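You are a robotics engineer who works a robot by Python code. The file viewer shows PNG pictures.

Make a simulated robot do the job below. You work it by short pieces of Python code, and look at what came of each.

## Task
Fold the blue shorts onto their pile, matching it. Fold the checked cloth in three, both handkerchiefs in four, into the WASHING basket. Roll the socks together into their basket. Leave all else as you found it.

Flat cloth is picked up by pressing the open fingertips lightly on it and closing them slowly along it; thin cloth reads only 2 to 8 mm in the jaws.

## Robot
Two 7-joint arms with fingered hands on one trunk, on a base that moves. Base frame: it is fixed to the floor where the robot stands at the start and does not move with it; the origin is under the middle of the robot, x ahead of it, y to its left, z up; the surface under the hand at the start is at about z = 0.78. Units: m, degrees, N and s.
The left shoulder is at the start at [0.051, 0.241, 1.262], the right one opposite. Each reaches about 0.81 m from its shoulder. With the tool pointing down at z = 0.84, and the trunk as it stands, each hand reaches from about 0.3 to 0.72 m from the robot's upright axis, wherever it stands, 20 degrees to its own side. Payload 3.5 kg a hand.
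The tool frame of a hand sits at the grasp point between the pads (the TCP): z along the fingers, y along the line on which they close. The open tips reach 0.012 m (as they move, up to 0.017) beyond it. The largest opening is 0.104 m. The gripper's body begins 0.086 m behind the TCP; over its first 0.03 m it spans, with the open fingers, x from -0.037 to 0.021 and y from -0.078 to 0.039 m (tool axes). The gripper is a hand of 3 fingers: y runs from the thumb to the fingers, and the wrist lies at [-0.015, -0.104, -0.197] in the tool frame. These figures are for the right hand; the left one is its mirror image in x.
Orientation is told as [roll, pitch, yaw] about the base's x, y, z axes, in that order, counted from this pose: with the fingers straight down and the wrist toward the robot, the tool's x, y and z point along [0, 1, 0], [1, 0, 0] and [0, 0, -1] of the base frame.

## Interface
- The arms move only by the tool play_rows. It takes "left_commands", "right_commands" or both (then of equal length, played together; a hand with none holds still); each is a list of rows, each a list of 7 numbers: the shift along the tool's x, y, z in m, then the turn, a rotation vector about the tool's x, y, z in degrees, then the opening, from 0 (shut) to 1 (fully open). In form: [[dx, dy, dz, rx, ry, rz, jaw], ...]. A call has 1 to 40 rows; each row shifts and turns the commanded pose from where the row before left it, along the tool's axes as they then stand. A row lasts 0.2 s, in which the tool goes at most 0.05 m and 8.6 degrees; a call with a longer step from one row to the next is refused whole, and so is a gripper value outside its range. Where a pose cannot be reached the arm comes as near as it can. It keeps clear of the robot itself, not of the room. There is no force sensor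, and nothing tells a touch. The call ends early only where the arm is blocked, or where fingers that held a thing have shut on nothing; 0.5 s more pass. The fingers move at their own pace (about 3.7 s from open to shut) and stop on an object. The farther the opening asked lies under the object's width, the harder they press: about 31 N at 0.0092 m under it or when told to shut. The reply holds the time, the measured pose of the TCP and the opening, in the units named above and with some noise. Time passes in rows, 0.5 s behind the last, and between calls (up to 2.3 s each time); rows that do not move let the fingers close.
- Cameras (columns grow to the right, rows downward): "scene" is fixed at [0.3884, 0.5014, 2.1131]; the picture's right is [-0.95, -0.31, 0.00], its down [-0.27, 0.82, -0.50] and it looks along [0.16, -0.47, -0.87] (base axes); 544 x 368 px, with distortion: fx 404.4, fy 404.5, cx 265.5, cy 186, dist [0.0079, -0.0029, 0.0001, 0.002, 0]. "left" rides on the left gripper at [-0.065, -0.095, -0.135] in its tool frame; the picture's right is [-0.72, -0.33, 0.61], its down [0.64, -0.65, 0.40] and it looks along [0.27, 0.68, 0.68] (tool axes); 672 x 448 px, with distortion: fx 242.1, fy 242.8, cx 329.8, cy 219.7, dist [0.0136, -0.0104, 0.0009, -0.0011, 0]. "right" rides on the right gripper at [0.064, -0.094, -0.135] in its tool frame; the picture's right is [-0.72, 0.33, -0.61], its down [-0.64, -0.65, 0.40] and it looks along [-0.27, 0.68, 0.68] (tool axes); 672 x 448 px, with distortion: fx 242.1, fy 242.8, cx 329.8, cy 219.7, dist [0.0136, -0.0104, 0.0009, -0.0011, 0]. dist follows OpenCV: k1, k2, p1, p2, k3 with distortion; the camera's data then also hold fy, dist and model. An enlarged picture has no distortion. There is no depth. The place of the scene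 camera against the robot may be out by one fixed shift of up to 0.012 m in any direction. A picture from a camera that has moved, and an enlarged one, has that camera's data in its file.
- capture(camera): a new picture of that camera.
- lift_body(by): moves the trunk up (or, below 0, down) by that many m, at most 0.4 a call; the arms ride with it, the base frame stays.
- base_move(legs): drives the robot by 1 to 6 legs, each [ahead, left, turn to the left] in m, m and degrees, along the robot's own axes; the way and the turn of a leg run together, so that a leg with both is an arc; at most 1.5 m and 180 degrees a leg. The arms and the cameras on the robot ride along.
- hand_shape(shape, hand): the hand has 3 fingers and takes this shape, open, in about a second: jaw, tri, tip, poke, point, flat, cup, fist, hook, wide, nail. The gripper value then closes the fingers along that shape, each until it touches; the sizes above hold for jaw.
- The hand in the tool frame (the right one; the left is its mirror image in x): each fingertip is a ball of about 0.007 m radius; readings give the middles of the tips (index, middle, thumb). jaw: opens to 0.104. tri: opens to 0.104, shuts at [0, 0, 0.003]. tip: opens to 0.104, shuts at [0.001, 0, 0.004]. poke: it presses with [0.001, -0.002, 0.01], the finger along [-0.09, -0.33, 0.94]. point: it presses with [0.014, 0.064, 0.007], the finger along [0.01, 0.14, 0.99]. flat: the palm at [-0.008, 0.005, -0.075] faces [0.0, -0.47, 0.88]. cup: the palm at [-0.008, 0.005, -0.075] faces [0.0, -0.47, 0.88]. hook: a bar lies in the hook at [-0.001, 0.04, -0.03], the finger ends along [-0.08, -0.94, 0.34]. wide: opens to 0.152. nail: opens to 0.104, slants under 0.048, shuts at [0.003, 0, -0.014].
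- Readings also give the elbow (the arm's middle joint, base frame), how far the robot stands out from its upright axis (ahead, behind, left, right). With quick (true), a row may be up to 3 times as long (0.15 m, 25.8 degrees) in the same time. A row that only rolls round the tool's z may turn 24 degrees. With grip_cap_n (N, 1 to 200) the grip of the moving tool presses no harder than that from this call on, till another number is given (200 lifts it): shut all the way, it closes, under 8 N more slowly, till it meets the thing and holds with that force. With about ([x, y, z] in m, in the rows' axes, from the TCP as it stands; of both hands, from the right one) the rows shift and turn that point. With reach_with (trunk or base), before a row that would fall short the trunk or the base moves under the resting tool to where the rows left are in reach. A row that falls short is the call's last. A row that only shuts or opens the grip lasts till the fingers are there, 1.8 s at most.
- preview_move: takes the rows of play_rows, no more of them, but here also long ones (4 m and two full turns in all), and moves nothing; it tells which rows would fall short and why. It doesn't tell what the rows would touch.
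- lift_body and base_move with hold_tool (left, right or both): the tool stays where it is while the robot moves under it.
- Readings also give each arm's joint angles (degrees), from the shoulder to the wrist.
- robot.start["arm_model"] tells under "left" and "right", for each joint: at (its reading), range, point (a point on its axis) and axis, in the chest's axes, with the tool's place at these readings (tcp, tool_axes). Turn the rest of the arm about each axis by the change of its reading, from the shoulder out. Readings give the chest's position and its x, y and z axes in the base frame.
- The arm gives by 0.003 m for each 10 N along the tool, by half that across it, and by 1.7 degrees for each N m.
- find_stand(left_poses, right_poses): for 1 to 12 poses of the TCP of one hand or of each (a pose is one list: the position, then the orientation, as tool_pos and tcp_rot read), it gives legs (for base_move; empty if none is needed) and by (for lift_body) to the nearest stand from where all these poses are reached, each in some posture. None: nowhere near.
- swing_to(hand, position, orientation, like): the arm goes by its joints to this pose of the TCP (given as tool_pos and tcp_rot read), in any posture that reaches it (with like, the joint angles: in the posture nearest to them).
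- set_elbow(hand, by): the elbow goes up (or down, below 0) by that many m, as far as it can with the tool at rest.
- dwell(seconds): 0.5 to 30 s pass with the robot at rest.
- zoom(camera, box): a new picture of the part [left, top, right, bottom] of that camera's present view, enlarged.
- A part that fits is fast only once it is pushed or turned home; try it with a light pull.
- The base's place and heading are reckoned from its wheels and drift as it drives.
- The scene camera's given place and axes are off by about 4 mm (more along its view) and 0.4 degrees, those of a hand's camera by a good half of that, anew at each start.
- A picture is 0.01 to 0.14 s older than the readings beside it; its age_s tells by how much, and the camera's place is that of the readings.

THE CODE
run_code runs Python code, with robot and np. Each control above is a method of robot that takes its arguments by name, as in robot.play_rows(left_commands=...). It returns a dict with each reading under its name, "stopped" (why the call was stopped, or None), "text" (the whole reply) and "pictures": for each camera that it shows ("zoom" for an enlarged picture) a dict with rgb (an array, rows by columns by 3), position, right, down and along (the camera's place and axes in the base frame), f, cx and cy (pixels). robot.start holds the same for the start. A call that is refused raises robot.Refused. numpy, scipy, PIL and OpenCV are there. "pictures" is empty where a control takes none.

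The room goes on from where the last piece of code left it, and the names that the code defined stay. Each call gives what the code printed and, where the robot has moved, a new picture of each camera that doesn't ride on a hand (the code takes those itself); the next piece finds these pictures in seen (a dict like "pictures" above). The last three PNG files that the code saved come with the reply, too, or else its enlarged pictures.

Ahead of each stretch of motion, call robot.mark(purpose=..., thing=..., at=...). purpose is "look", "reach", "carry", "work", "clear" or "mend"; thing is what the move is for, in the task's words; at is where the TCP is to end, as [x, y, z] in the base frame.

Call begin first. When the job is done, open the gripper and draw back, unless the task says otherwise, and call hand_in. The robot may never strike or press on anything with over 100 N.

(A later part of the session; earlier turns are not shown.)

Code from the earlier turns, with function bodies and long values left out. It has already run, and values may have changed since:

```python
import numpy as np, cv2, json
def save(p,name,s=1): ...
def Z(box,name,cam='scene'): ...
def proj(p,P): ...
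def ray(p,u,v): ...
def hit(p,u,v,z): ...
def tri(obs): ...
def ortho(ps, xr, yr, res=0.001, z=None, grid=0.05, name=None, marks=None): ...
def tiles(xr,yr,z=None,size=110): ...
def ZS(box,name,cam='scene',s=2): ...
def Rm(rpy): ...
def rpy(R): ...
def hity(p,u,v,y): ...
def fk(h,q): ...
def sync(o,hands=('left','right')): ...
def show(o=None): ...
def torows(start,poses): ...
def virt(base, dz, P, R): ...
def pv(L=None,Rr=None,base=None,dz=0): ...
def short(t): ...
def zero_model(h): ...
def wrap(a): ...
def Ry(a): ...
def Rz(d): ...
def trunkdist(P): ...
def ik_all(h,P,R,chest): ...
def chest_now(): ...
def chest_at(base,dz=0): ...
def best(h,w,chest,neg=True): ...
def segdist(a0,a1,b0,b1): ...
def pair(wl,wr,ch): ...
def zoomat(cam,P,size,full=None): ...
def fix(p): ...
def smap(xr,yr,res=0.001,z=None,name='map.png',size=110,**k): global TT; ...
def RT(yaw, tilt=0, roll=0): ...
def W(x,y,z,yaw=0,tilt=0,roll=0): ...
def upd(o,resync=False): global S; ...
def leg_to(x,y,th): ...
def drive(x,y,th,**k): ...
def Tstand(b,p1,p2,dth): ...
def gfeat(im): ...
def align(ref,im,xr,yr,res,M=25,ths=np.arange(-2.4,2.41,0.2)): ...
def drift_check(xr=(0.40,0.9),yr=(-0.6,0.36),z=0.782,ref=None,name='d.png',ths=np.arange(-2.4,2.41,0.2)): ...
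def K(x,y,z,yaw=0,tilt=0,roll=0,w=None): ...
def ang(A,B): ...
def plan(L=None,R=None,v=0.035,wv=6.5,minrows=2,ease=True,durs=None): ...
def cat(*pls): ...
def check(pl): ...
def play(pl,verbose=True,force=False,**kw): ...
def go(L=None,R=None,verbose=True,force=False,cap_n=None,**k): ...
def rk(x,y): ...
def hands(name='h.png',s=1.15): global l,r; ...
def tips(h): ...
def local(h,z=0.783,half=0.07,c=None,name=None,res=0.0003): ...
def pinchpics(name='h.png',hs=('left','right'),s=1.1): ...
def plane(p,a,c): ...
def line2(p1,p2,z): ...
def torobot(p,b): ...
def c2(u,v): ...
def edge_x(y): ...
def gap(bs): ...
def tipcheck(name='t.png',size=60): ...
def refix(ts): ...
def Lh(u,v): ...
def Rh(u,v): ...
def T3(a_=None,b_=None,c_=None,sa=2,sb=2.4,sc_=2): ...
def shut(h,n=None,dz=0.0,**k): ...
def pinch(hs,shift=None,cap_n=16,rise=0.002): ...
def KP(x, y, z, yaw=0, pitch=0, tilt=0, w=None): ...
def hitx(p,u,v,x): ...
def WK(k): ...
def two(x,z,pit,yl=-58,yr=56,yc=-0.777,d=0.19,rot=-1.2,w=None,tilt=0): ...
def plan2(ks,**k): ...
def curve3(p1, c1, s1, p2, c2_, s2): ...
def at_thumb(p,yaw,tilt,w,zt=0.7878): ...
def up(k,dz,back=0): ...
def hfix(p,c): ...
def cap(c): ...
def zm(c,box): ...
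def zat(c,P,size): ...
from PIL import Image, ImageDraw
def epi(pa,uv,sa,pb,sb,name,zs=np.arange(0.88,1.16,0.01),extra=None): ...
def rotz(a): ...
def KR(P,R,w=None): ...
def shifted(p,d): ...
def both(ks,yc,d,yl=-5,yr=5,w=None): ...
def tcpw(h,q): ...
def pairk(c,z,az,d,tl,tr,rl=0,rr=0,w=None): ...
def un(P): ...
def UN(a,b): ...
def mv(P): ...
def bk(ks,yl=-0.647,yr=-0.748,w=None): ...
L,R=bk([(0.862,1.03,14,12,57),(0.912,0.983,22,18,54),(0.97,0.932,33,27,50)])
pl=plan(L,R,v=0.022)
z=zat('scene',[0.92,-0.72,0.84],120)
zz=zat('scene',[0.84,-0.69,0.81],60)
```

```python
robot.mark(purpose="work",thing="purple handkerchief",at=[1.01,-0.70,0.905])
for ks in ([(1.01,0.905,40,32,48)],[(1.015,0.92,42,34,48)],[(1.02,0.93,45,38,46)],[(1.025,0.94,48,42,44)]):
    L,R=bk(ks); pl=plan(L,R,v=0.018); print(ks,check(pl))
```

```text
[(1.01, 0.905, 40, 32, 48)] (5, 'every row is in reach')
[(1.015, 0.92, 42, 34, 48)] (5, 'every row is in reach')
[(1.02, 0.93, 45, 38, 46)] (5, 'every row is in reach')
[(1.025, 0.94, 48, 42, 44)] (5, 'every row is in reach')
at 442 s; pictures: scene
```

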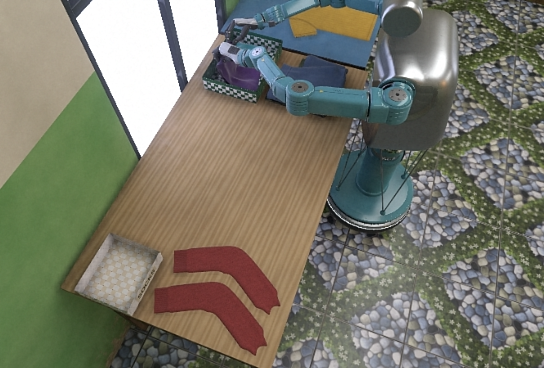

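```python
for ks in ([(1.03,0.925,48,42,44)],[(1.035,0.925,52,46,42)],[(1.04,0.925,55,50,40)],[(1.045,0.925,58,54,38)]):
    L,R=bk(ks); pl=plan(L,R,v=0.018); print(ks,check(pl), best('left',WK(L[0]),chest_now())[0], best('right',WK(R[0]),chest_now())[0])
```

```text
[(1.03, 0.925, 48, 42, 44)] (5, 'every row is in reach') 10.016753925115381 26.3166610730416
[(1.035, 0.925, 52, 46, 42)] (6, 'every row is in reach') -17.116907397571033 24.33293363349774
[(1.04, 0.925, 55, 50, 40)] (6, 'left hand would fall short: row 6 (row 6: the arm is stretched; short by 0.008 m and 2.0 degrees; the last pose is in reach with the trunk moved by -0.1 m; with reach_with the robot looks for a place from which the rows are in reach)') -20.248508002829276 21.46391563071235
[(1.045, 0.925, 58, 54, 38)] (7, 'left hand would fall short: row 6, 7 (row 6: the arm is stretched; short by 0.007 m and 2.0 degrees; the last pose is in reach with the trunk moved by -0.1 m; with reach_with the robot looks for a place from which the rows are in reach)') -23.755149038455478 17.25342436704657
at 442 s; pictures: scene
```

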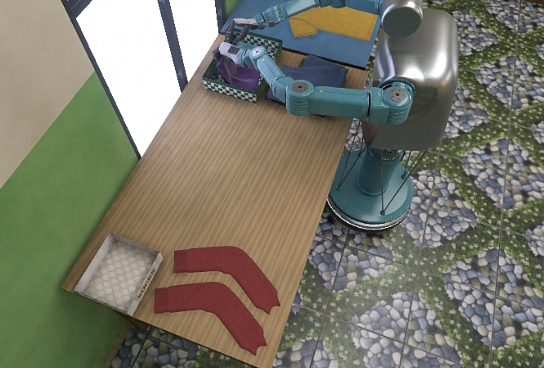

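```python
robot.mark(purpose="work",thing="purple handkerchief",at=[1.03,-0.70,0.925])
L,R=bk([(1.03,0.925,48,42,44)]); pl=plan(L,R,v=0.018)
o=play(pl)
hands()
m=smap((0.76,1.08),(-0.86,-0.56),0.0005,0.80,'m.png')
z=zat('scene',[0.92,-0.72,0.84],120); save(z,'z.png',2)
```

```text
t 443.0 base [0.2115, -0.6966, 5.7] chest [0.2826, -0.6893, 1.1221]
left [1.0311, -0.6482, 0.9255] [-8.0, -48.0, -3.0] w 0.0052 err [ 0.1 -1.2  0.5] q [86.6, -8.4, -89.2, 24.7, -30.2, -20.0, 119.2] el [0.568, -0.492, 1.041]
right [1.0291, -0.7478, 0.9251] [44.2, -42.0, 0.2] w 0.0041 err [0.1 0.2 0.1] q [79.8, 21.3, -75.2, 40.7, 26.8, 13.9, 75.1] el [0.606, -0.983, 1.016]
at 443 s; pictures: scene, h.png, m.png, z.png
```

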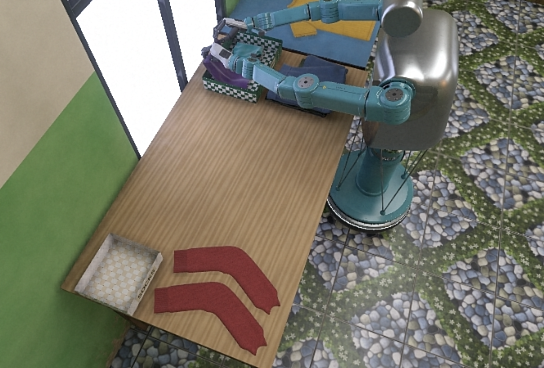

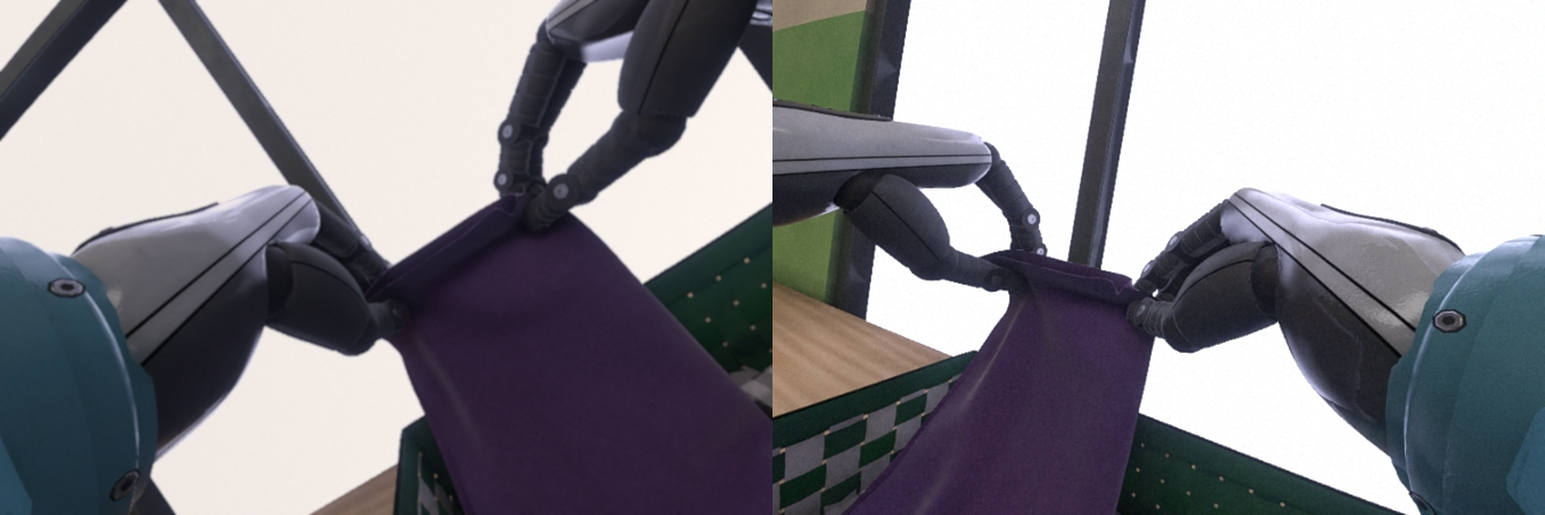

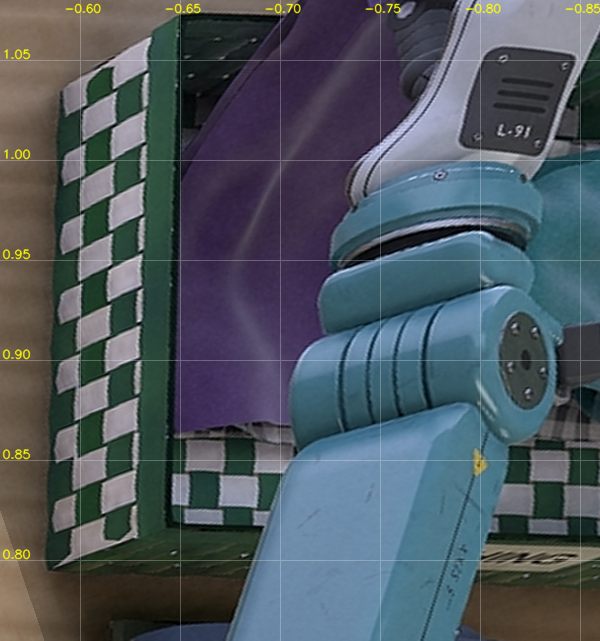

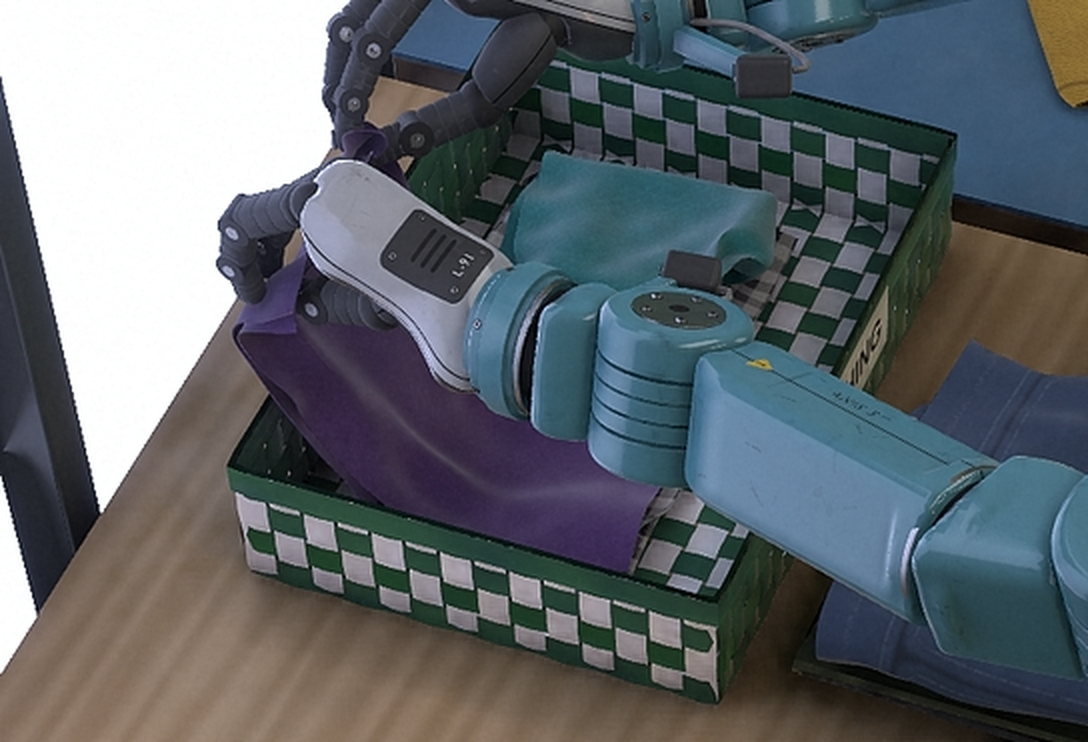

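```python
robot.mark(purpose="work",thing="purple handkerchief",at=[0.93,-0.70,0.875])
L,R=bk([(1.013,0.905,43,36,46),(0.975,0.898,35,28,45),(0.93,0.873,27,20,42)]); pl=plan(L,R,v=0.016); print(check(pl))
o=play(pl)
hands()
m=smap((0.76,1.08),(-0.86,-0.56),0.0005,0.805,'m.png')
z=zat('scene',[0.92,-0.72,0.84],120); save(z,'z.png',2)
```

```text
(9, 'every row is in reach')
t 445.5 base [0.2115, -0.6966, 5.7] chest [0.2822, -0.6893, 1.1228]
left [0.9313, -0.6474, 0.8729] [-8.3, -27.2, -2.9] w 0.0052 err [ 0.3 -0.4 -0.1] q [91.3, 10.3, -97.7, 68.5, 17.6, -43.0, 89.2] el [0.57, -0.393, 1.06]
right [0.9286, -0.7473, 0.8736] [42.2, -20.1, -0.1] w 0.0041 err [-0.4  0.7  0.6] q [77.9, 38.6, -81.1, 79.0, 29.1, -15.3, 89.1] el [0.575, -1.069, 1.02]
at 446 s; pictures: scene, h.png, m.png, z.png
```

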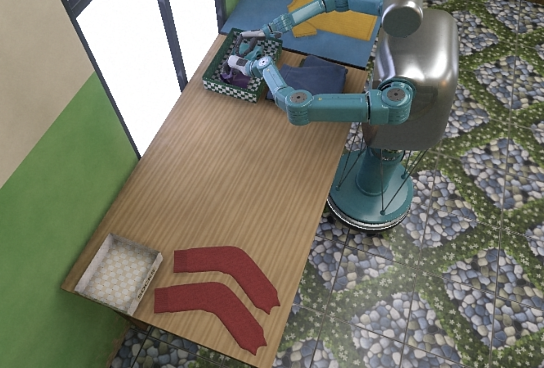

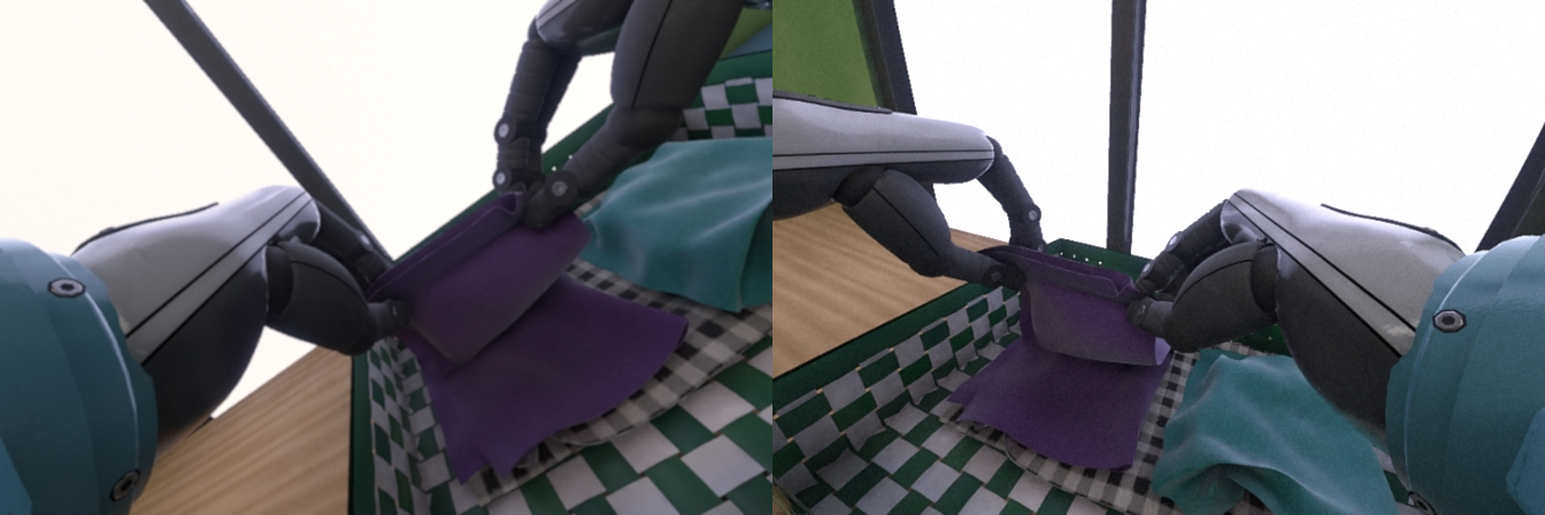

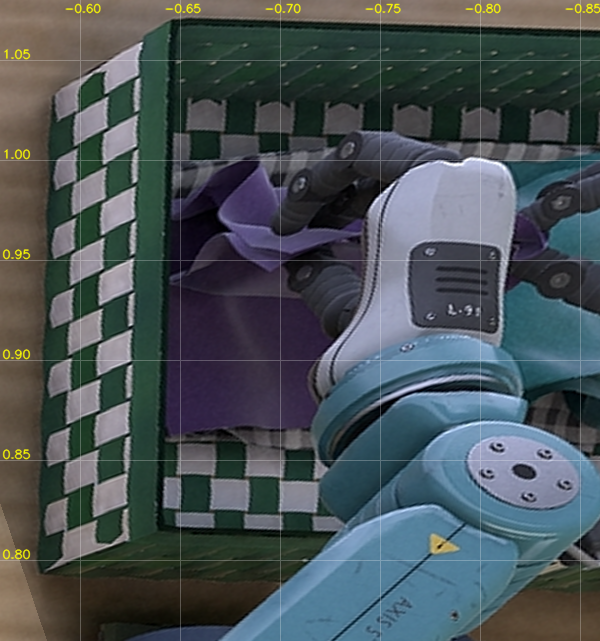

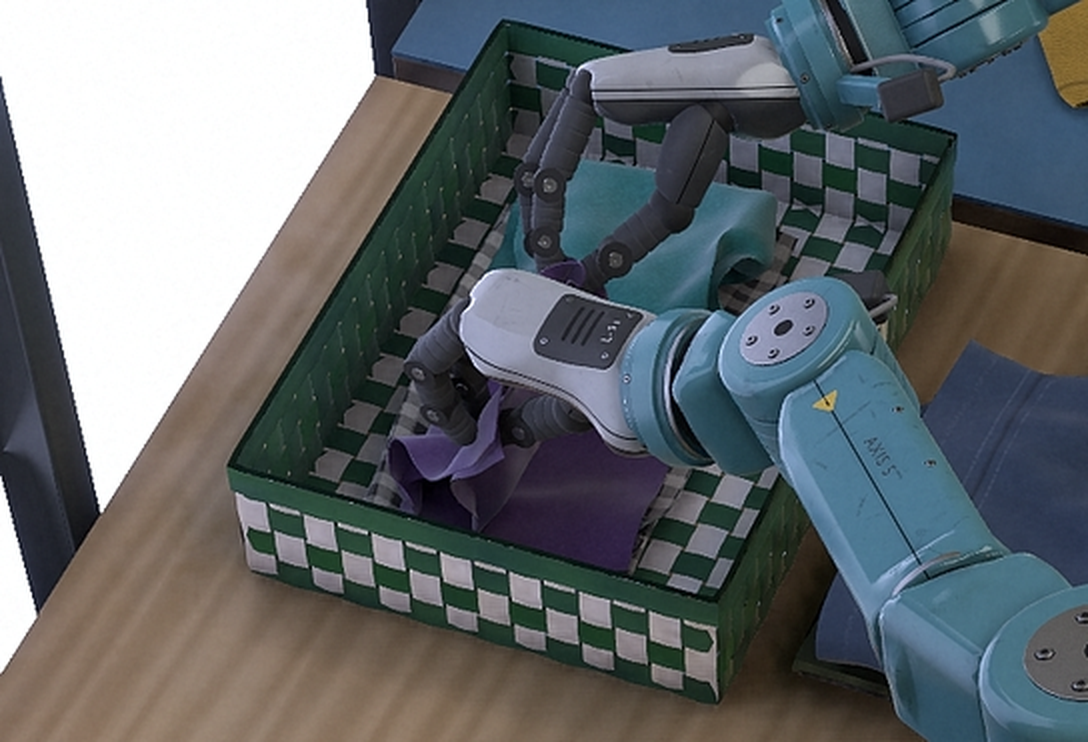

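```python
a=ortho([zat('left',[0.90,-0.70,0.80],330)],(0.82,1.02),(-0.80,-0.58),0.0004,0.80,name='a.png',grid=0.02)
b=ortho([zat('right',[0.90,-0.70,0.80],330)],(0.82,1.02),(-0.80,-0.58),0.0004,0.80,name='b.png',grid=0.02)
Image.fromarray(np.hstack([np.array(Image.open('a.png')),np.array(Image.open('b.png'))])).save('ab.png')
import os; os.remove('a.png'); os.remove('b.png')
zz=zat('scene',[0.94,-0.66,0.84],50); save(zz,'z.png',2)
```

```text
at 446 s; pictures: ab.png, z.png
```

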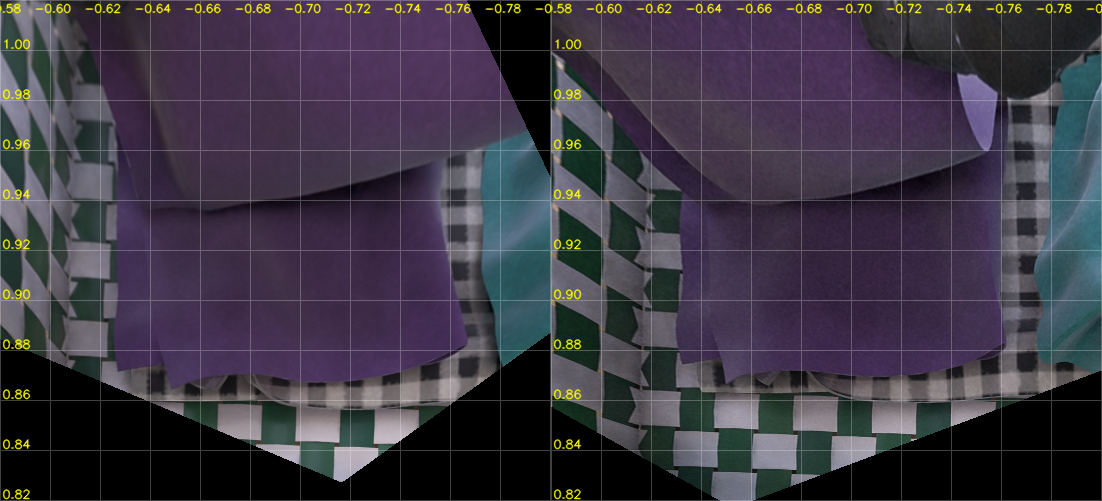

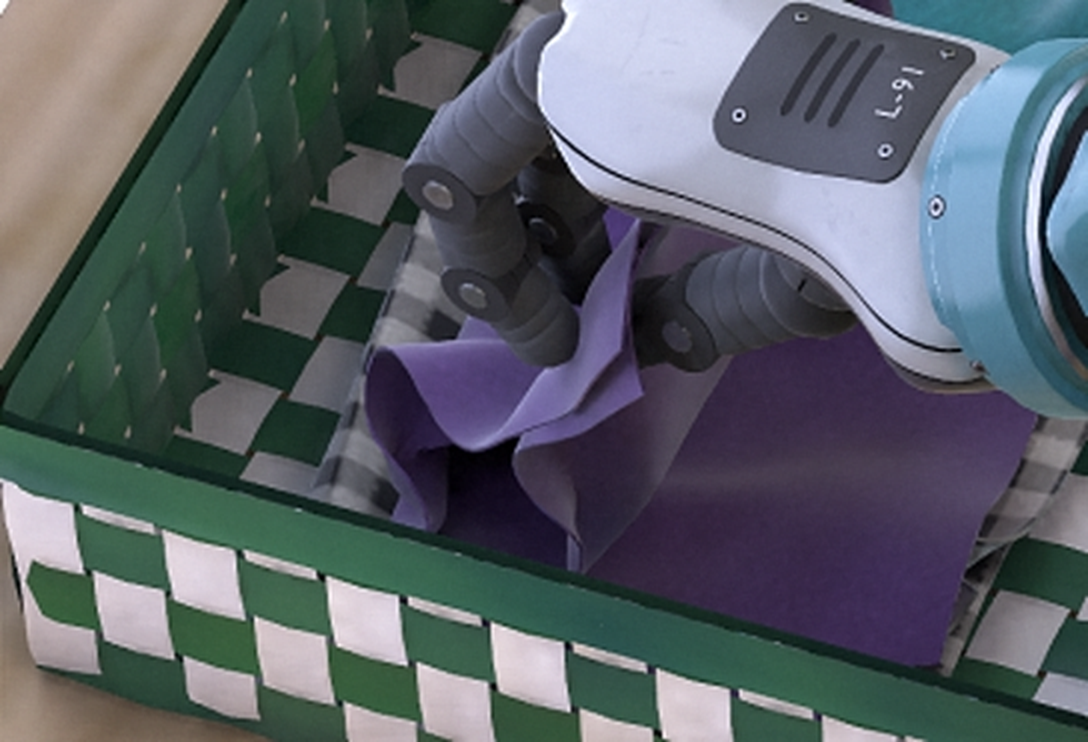

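```python
robot.mark(purpose="work",thing="purple handkerchief",at=[0.89,-0.70,0.835])
L,R=bk([(0.902,0.856,26,19,41),(0.888,0.835,25,18,40)]); 
R=[(P+[0.005,0,0],Q,j) for P,Q,j in R]
pl=plan(L,R,v=0.013); print(check(pl))
o=play(pl)
hands()
z=zat('scene',[0.92,-0.69,0.83],80); save(z,'z.png',2)
```

```text
(6, 'every row is in reach')
t 447.1 base [0.2115, -0.6966, 5.7] chest [0.2822, -0.6893, 1.1231]
left [0.8896, -0.6478, 0.8348] [-8.1, -25.3, -2.9] w 0.0052 err [ 0.6 -0.8 -0.2] q [87.5, 13.8, -99.0, 78.1, 12.2, -48.9, 94.2] el [0.561, -0.375, 1.041]
right [0.892, -0.7474, 0.8349] [40.0, -18.2, 0.2] w 0.0041 err [ 0.   0.6 -0.1] q [68.8, 40.5, -75.2, 86.3, 20.7, -21.0, 91.2] el [0.554, -1.079, 0.991]
at 447 s; pictures: scene, h.png, z.png
```

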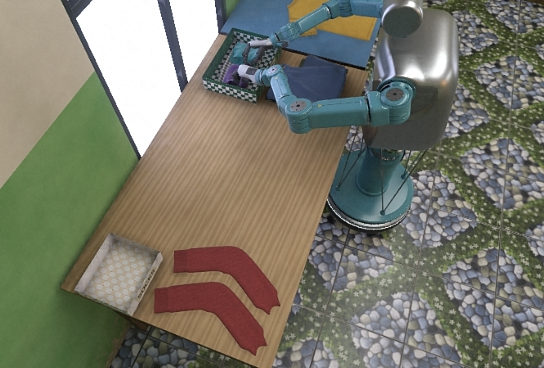

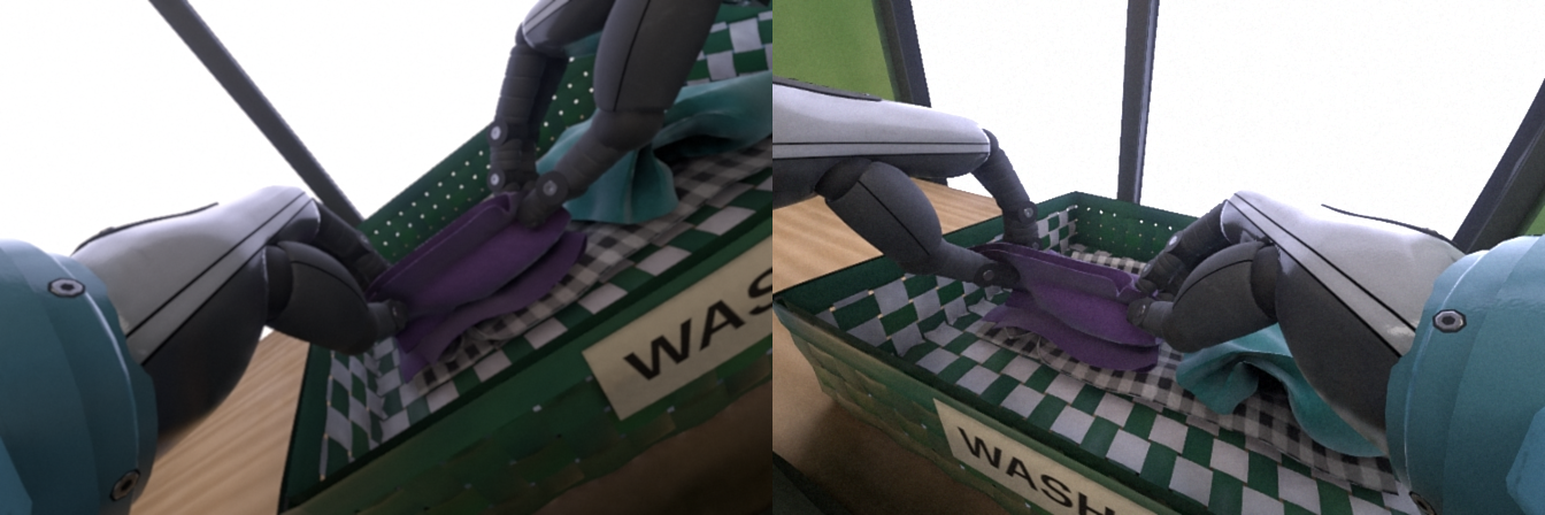

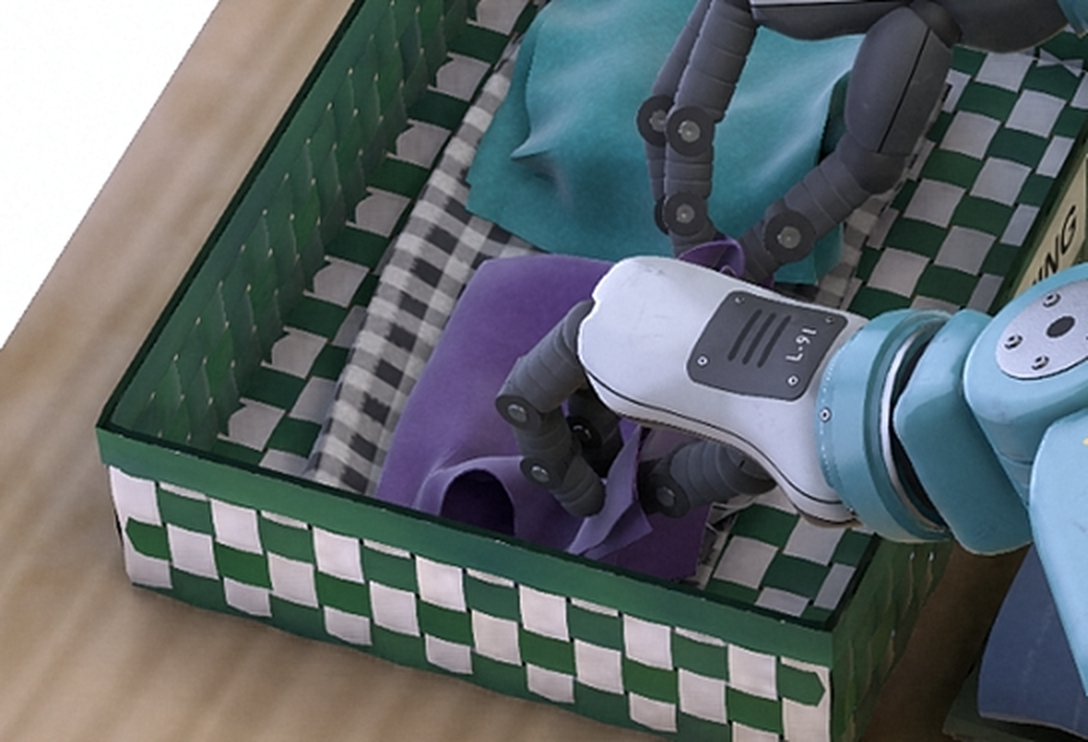

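```python
m=smap((0.80,1.06),(-0.84,-0.58),0.0004,0.805,'m.png',size=70,grid=0.02)
za=zat('left',[0.90,-0.70,0.815],220); zb=zat('right',[0.90,-0.70,0.815],200)
save(za,'a.png',1.6); save(zb,'b.png',1.6)
```

```text
at 447 s; pictures: m.png, a.png, b.png
```

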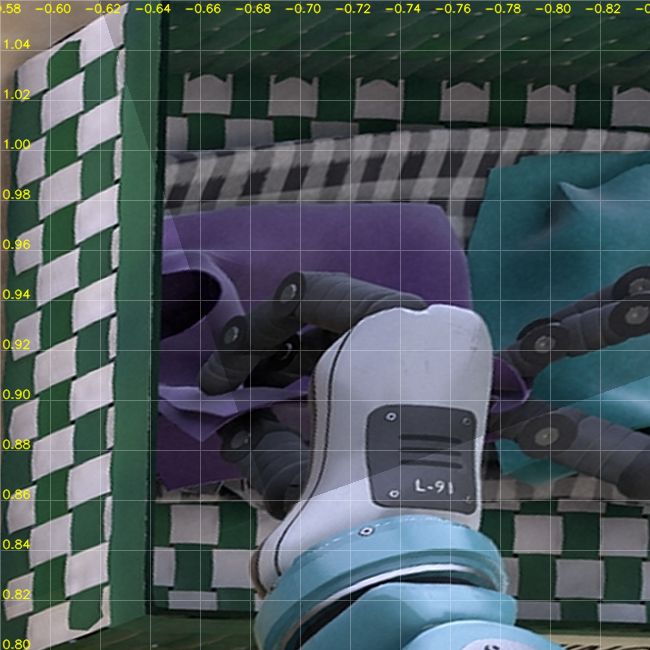

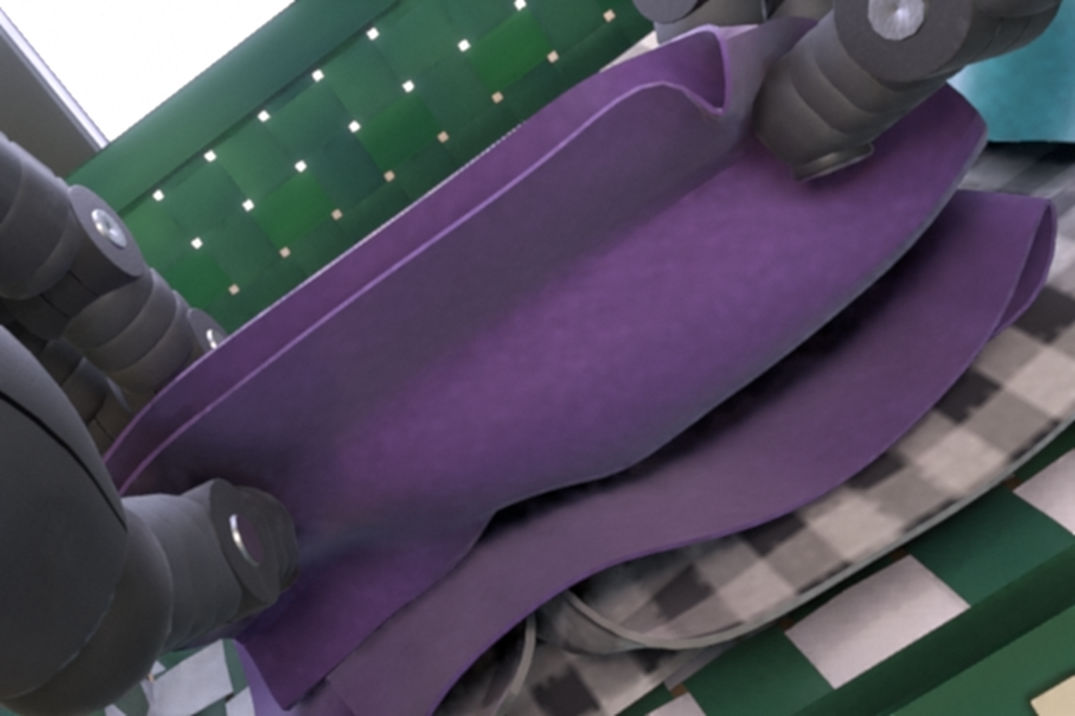

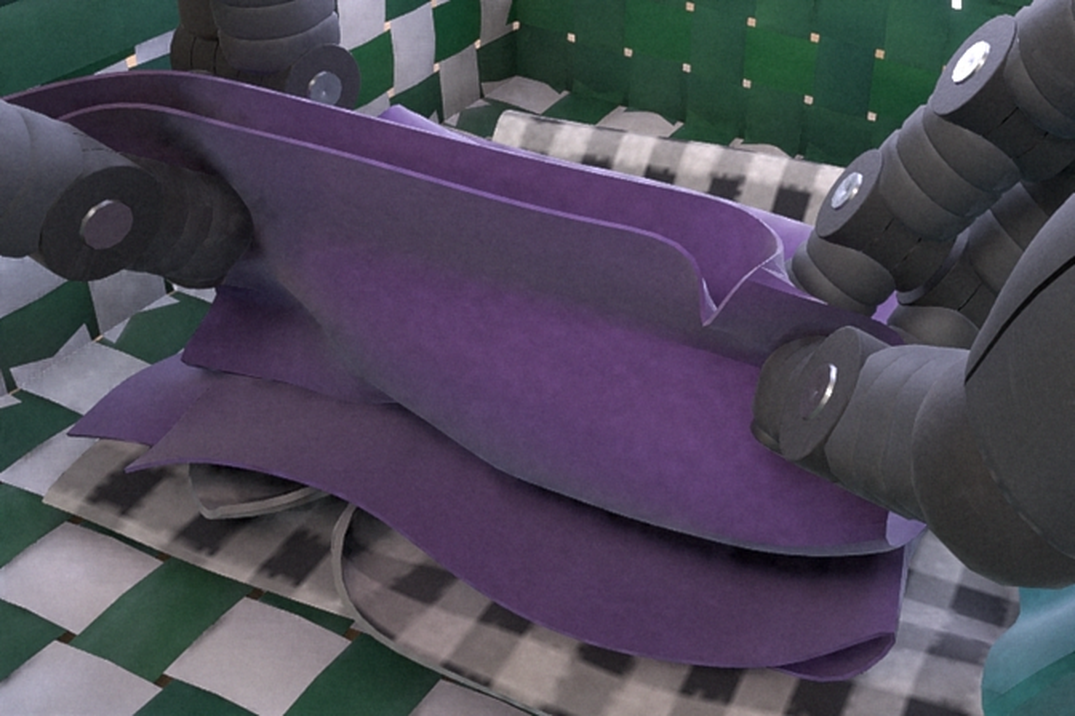

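```python
print(T3((290,708),(185,362),sa=1.6,sb=1.6),T3((328,680),(128,470),sa=1.6,sb=1.6),T3((1052,200),(893,635),sa=1.6,sb=1.6),T3((985,130),(890,548),sa=1.6,sb=1.6),T3((718,115),(707,322),sa=1.6,sb=1.6))
ks=[(0.90,0.875,25,18,42),(0.95,0.918,32,25,45),(1.0,0.928,42,35,45),(1.027,0.912,47,41,44),(1.02,0.885,46,39,43)]
L,R=bk(ks); pl=plan(L,R,v=0.022); print(check(pl))
for h,k in (('left',L[-1]),('right',R[-1])):
    s=1 if h=='right' else -1
    print(h,(k[0]+k[1]@[-0.015*s,-0.104,-0.197]).round(3),(k[0]+k[1]@[0.064*s,-0.094,-0.135]).round(3),(k[0]+k[1]@[-0.037*s,-0.078,-0.086]).round(3))
```

```text
(array([ 0.8966, -0.6316,  0.7939]), array([0.5, 0.5])) (array([ 0.8705, -0.6481,  0.8073]), array([6.8, 6.8])) (array([ 0.8787, -0.7627,  0.8071]), array([0.4, 0.4])) (array([ 0.8805, -0.7601,  0.8205]), array([0.1, 0.1])) (array([ 0.8825, -0.7321,  0.8449]), array([0.2, 0.2]))
(12, 'every row is in reach')
left [ 0.812 -0.594  0.944] [ 0.851 -0.683  0.916] [ 0.912 -0.593  0.884]
right [ 0.854 -0.893  0.924] [ 0.856 -0.793  0.936] [ 0.935 -0.834  0.865]
at 447 s; pictures: scene
```

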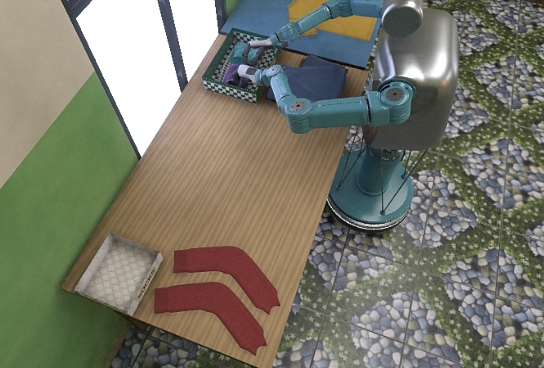

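```python
robot.mark(purpose="mend",thing="purple handkerchief",at=[1.02,-0.70,0.885])
ks=[(0.90,0.875,25,18,42),(0.95,0.918,32,25,45),(1.0,0.926,42,34,45),(1.025,0.91,46,39,43),(1.019,0.885,45,37,41)]
L,R=bk(ks); pl=plan(L,R,v=0.02); print(check(pl))
o=play(pl)
hands()
m=smap((0.80,1.08),(-0.84,-0.58),0.0004,0.805,'m.png',size=70,grid=0.02)
z=zat('scene',[0.95,-0.69,0.83],80); save(z,'z.png',2)
```

```text
(13, 'every row is in reach')
t 450.2 base [0.2115, -0.6966, 5.7] chest [0.2826, -0.6891, 1.1222]
left [1.0206, -0.6475, 0.8857] [-8.3, -45.1, -2.9] w 0.0052 err [ 0.6 -0.5  0.7] q [83.0, -8.8, -87.2, 23.4, -32.5, -19.2, 119.2] el [0.563, -0.494, 1.025]
right [1.0183, -0.7474, 0.8858] [41.0, -37.1, -0.1] w 0.0038 err [0.3 0.6 0.8] q [76.1, 22.2, -72.6, 45.1, 26.0, 6.7, 73.3] el [0.598, -0.988, 1.0]
at 450 s; pictures: scene, h.png, m.png, z.png
```

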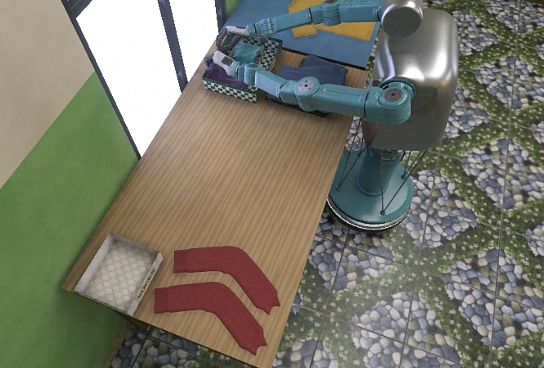

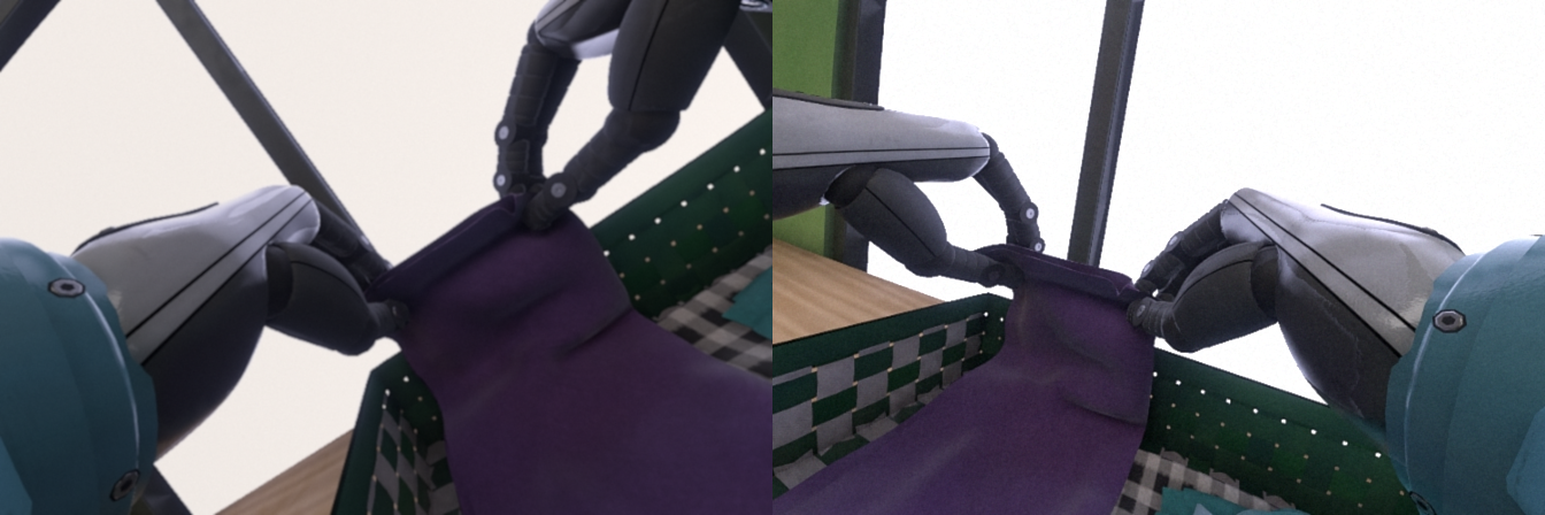

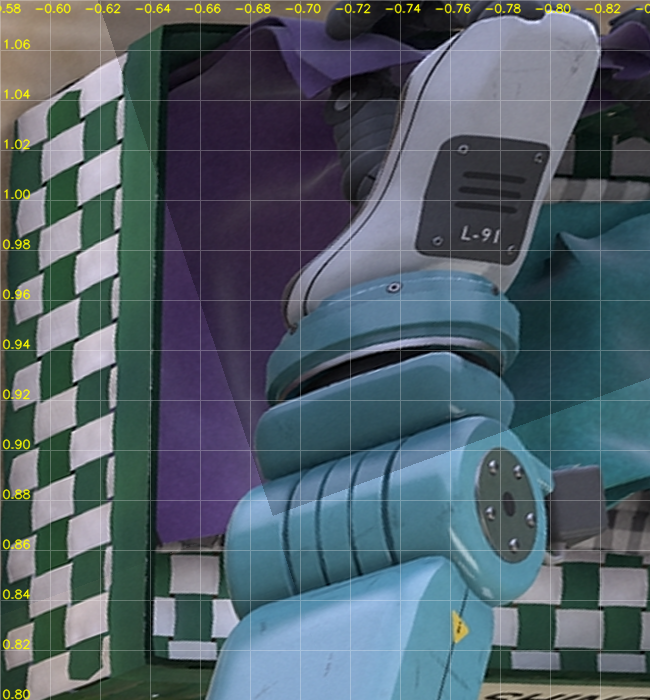

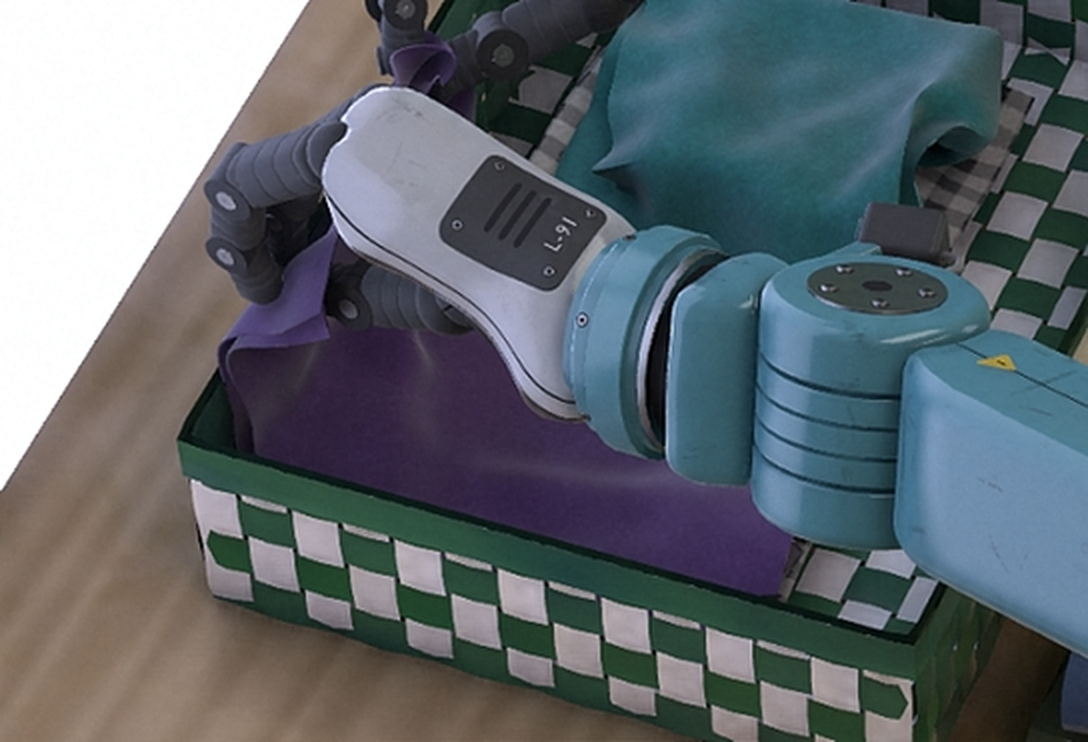

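```python
robot.mark(purpose="work",thing="purple handkerchief",at=[0.91,-0.70,0.845])
ks=[(0.99,0.873,39,31,42),(0.95,0.86,32,25,42),(0.908,0.845,26,19,41)]
L,R=bk(ks); R=[(P+[0.002*(i+1),0,0],Q,j) for i,(P,Q,j) in enumerate(R)]
pl=plan(L,R,v=0.017); print(check(pl))
o=play(pl)
hands()
m=smap((0.80,1.08),(-0.84,-0.58),0.0004,0.805,'m.png',size=70,grid=0.02)
z=zat('scene',[0.95,-0.69,0.83],80); save(z,'z.png',2)
```

```text
(9, 'every row is in reach')
t 452.4 base [0.2115, -0.6966, 5.7] chest [0.2824, -0.6892, 1.1229]
left [0.9097, -0.6479, 0.8448] [-8.0, -26.1, -2.8] w 0.0052 err [ 0.7 -0.9 -0.2] q [87.0, 11.9, -96.0, 72.9, 13.2, -46.4, 90.3] el [0.563, -0.385, 1.039]
right [0.9132, -0.7475, 0.8453] [40.8, -19.0, 0.1] w 0.0041 err [0.2 0.5 0.3] q [70.4, 38.4, -74.2, 81.1, 27.7, -18.4, 84.1] el [0.562, -1.069, 0.9941]
at 452 s; pictures: scene, h.png, m.png, z.png
```

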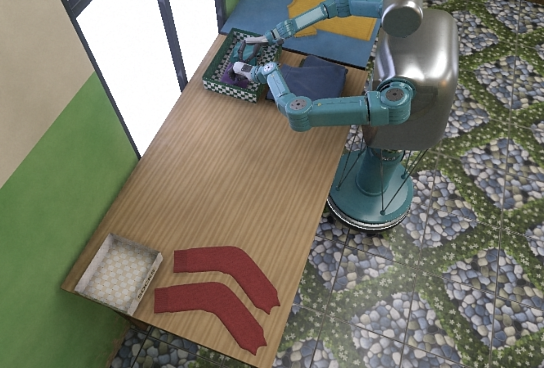

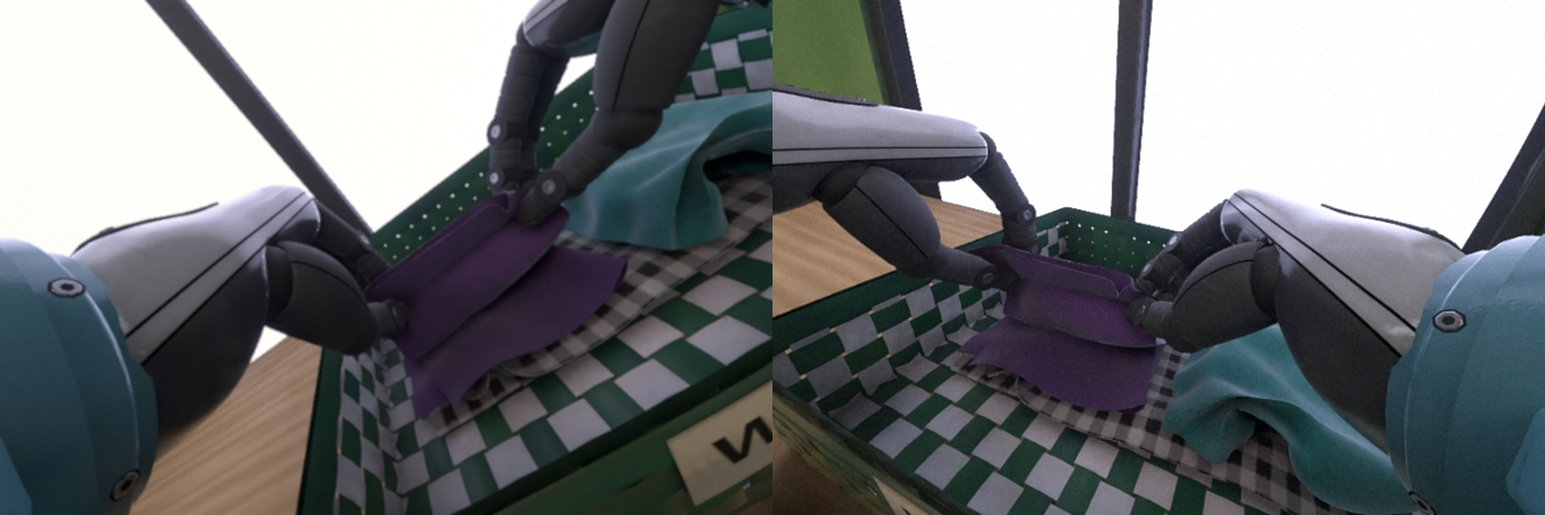

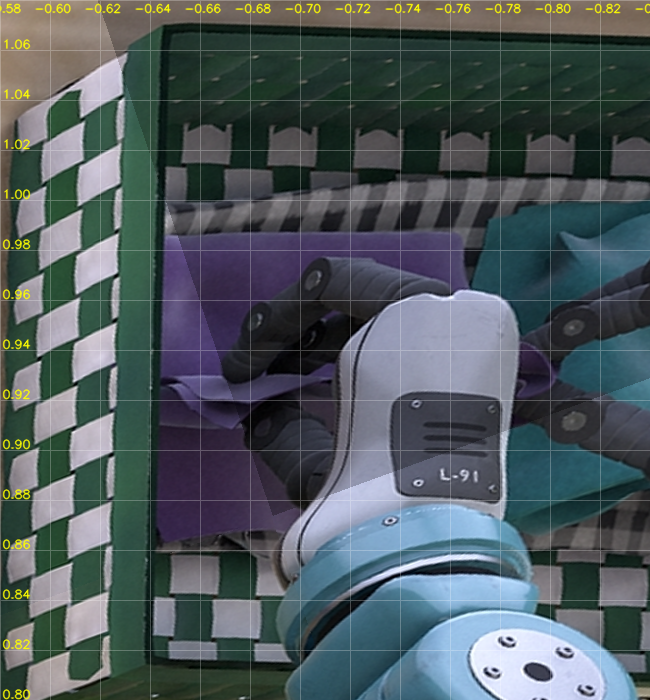

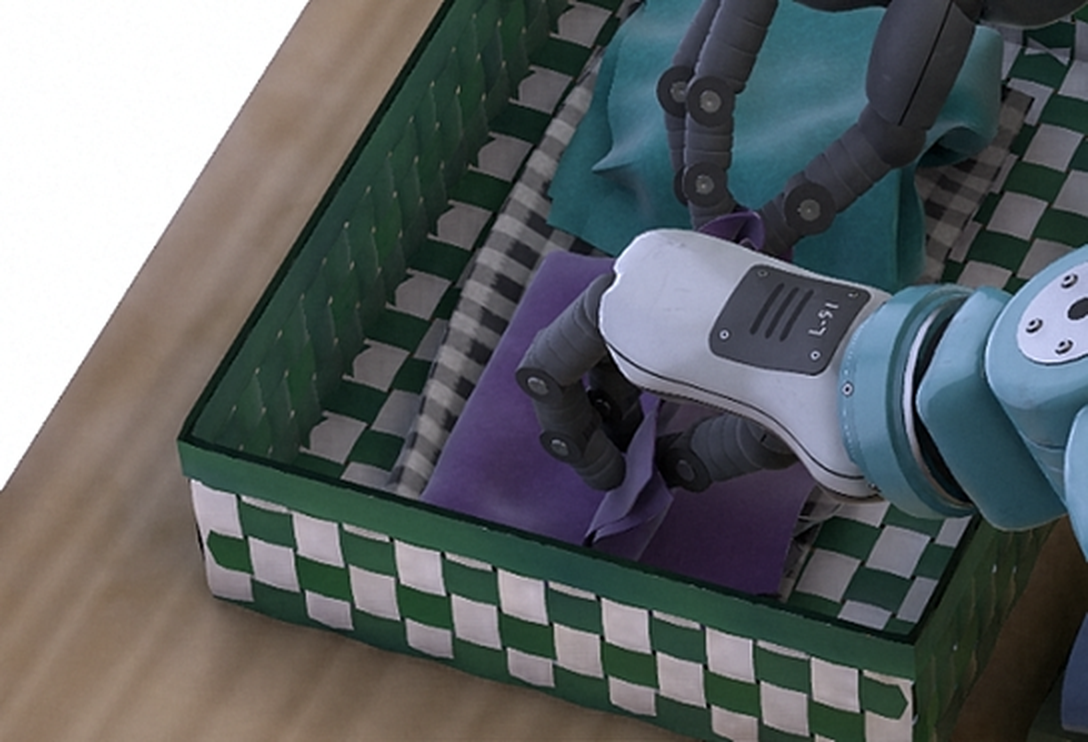

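```python
robot.mark(purpose="work",thing="purple handkerchief",at=[0.888,-0.70,0.825])
L=[K(0.894,-0.647,0.833,-3,22,-8),K(0.886,-0.647,0.825,-3,19,-8)]
R=[K(0.899,-0.748,0.833,0,16,39),K(0.891,-0.748,0.825,0,13,38)]
o=play(plan(L,R,v=0.01))
za=zat('left',[0.89,-0.70,0.815],260); zb=zat('right',[0.89,-0.70,0.815],240)
save(np.hstack([za['rgb'],zb['rgb']]),'h.png',1.15)
z=zat('scene',[0.90,-0.70,0.83],80); save(z,'z.png',2)
```

```text
t 453.8 base [0.2115, -0.6966, 5.7] chest [0.2823, -0.6894, 1.1229]
left [0.8868, -0.6481, 0.8243] [-7.8, -19.1, -2.8] w 0.0052 err [ 0.8 -1.1 -0.7] q [87.3, 12.5, -96.6, 74.8, 22.1, -48.5, 85.7] el [0.563, -0.382, 1.04]
right [0.8903, -0.7479, 0.8248] [38.0, -12.9, 0.2] w 0.0038 err [-0.7  0.1 -0.2] q [71.4, 39.6, -77.2, 84.9, 32.4, -24.7, 83.6] el [0.561, -1.075, 0.998]
at 454 s; pictures: scene, h.png, z.png
```

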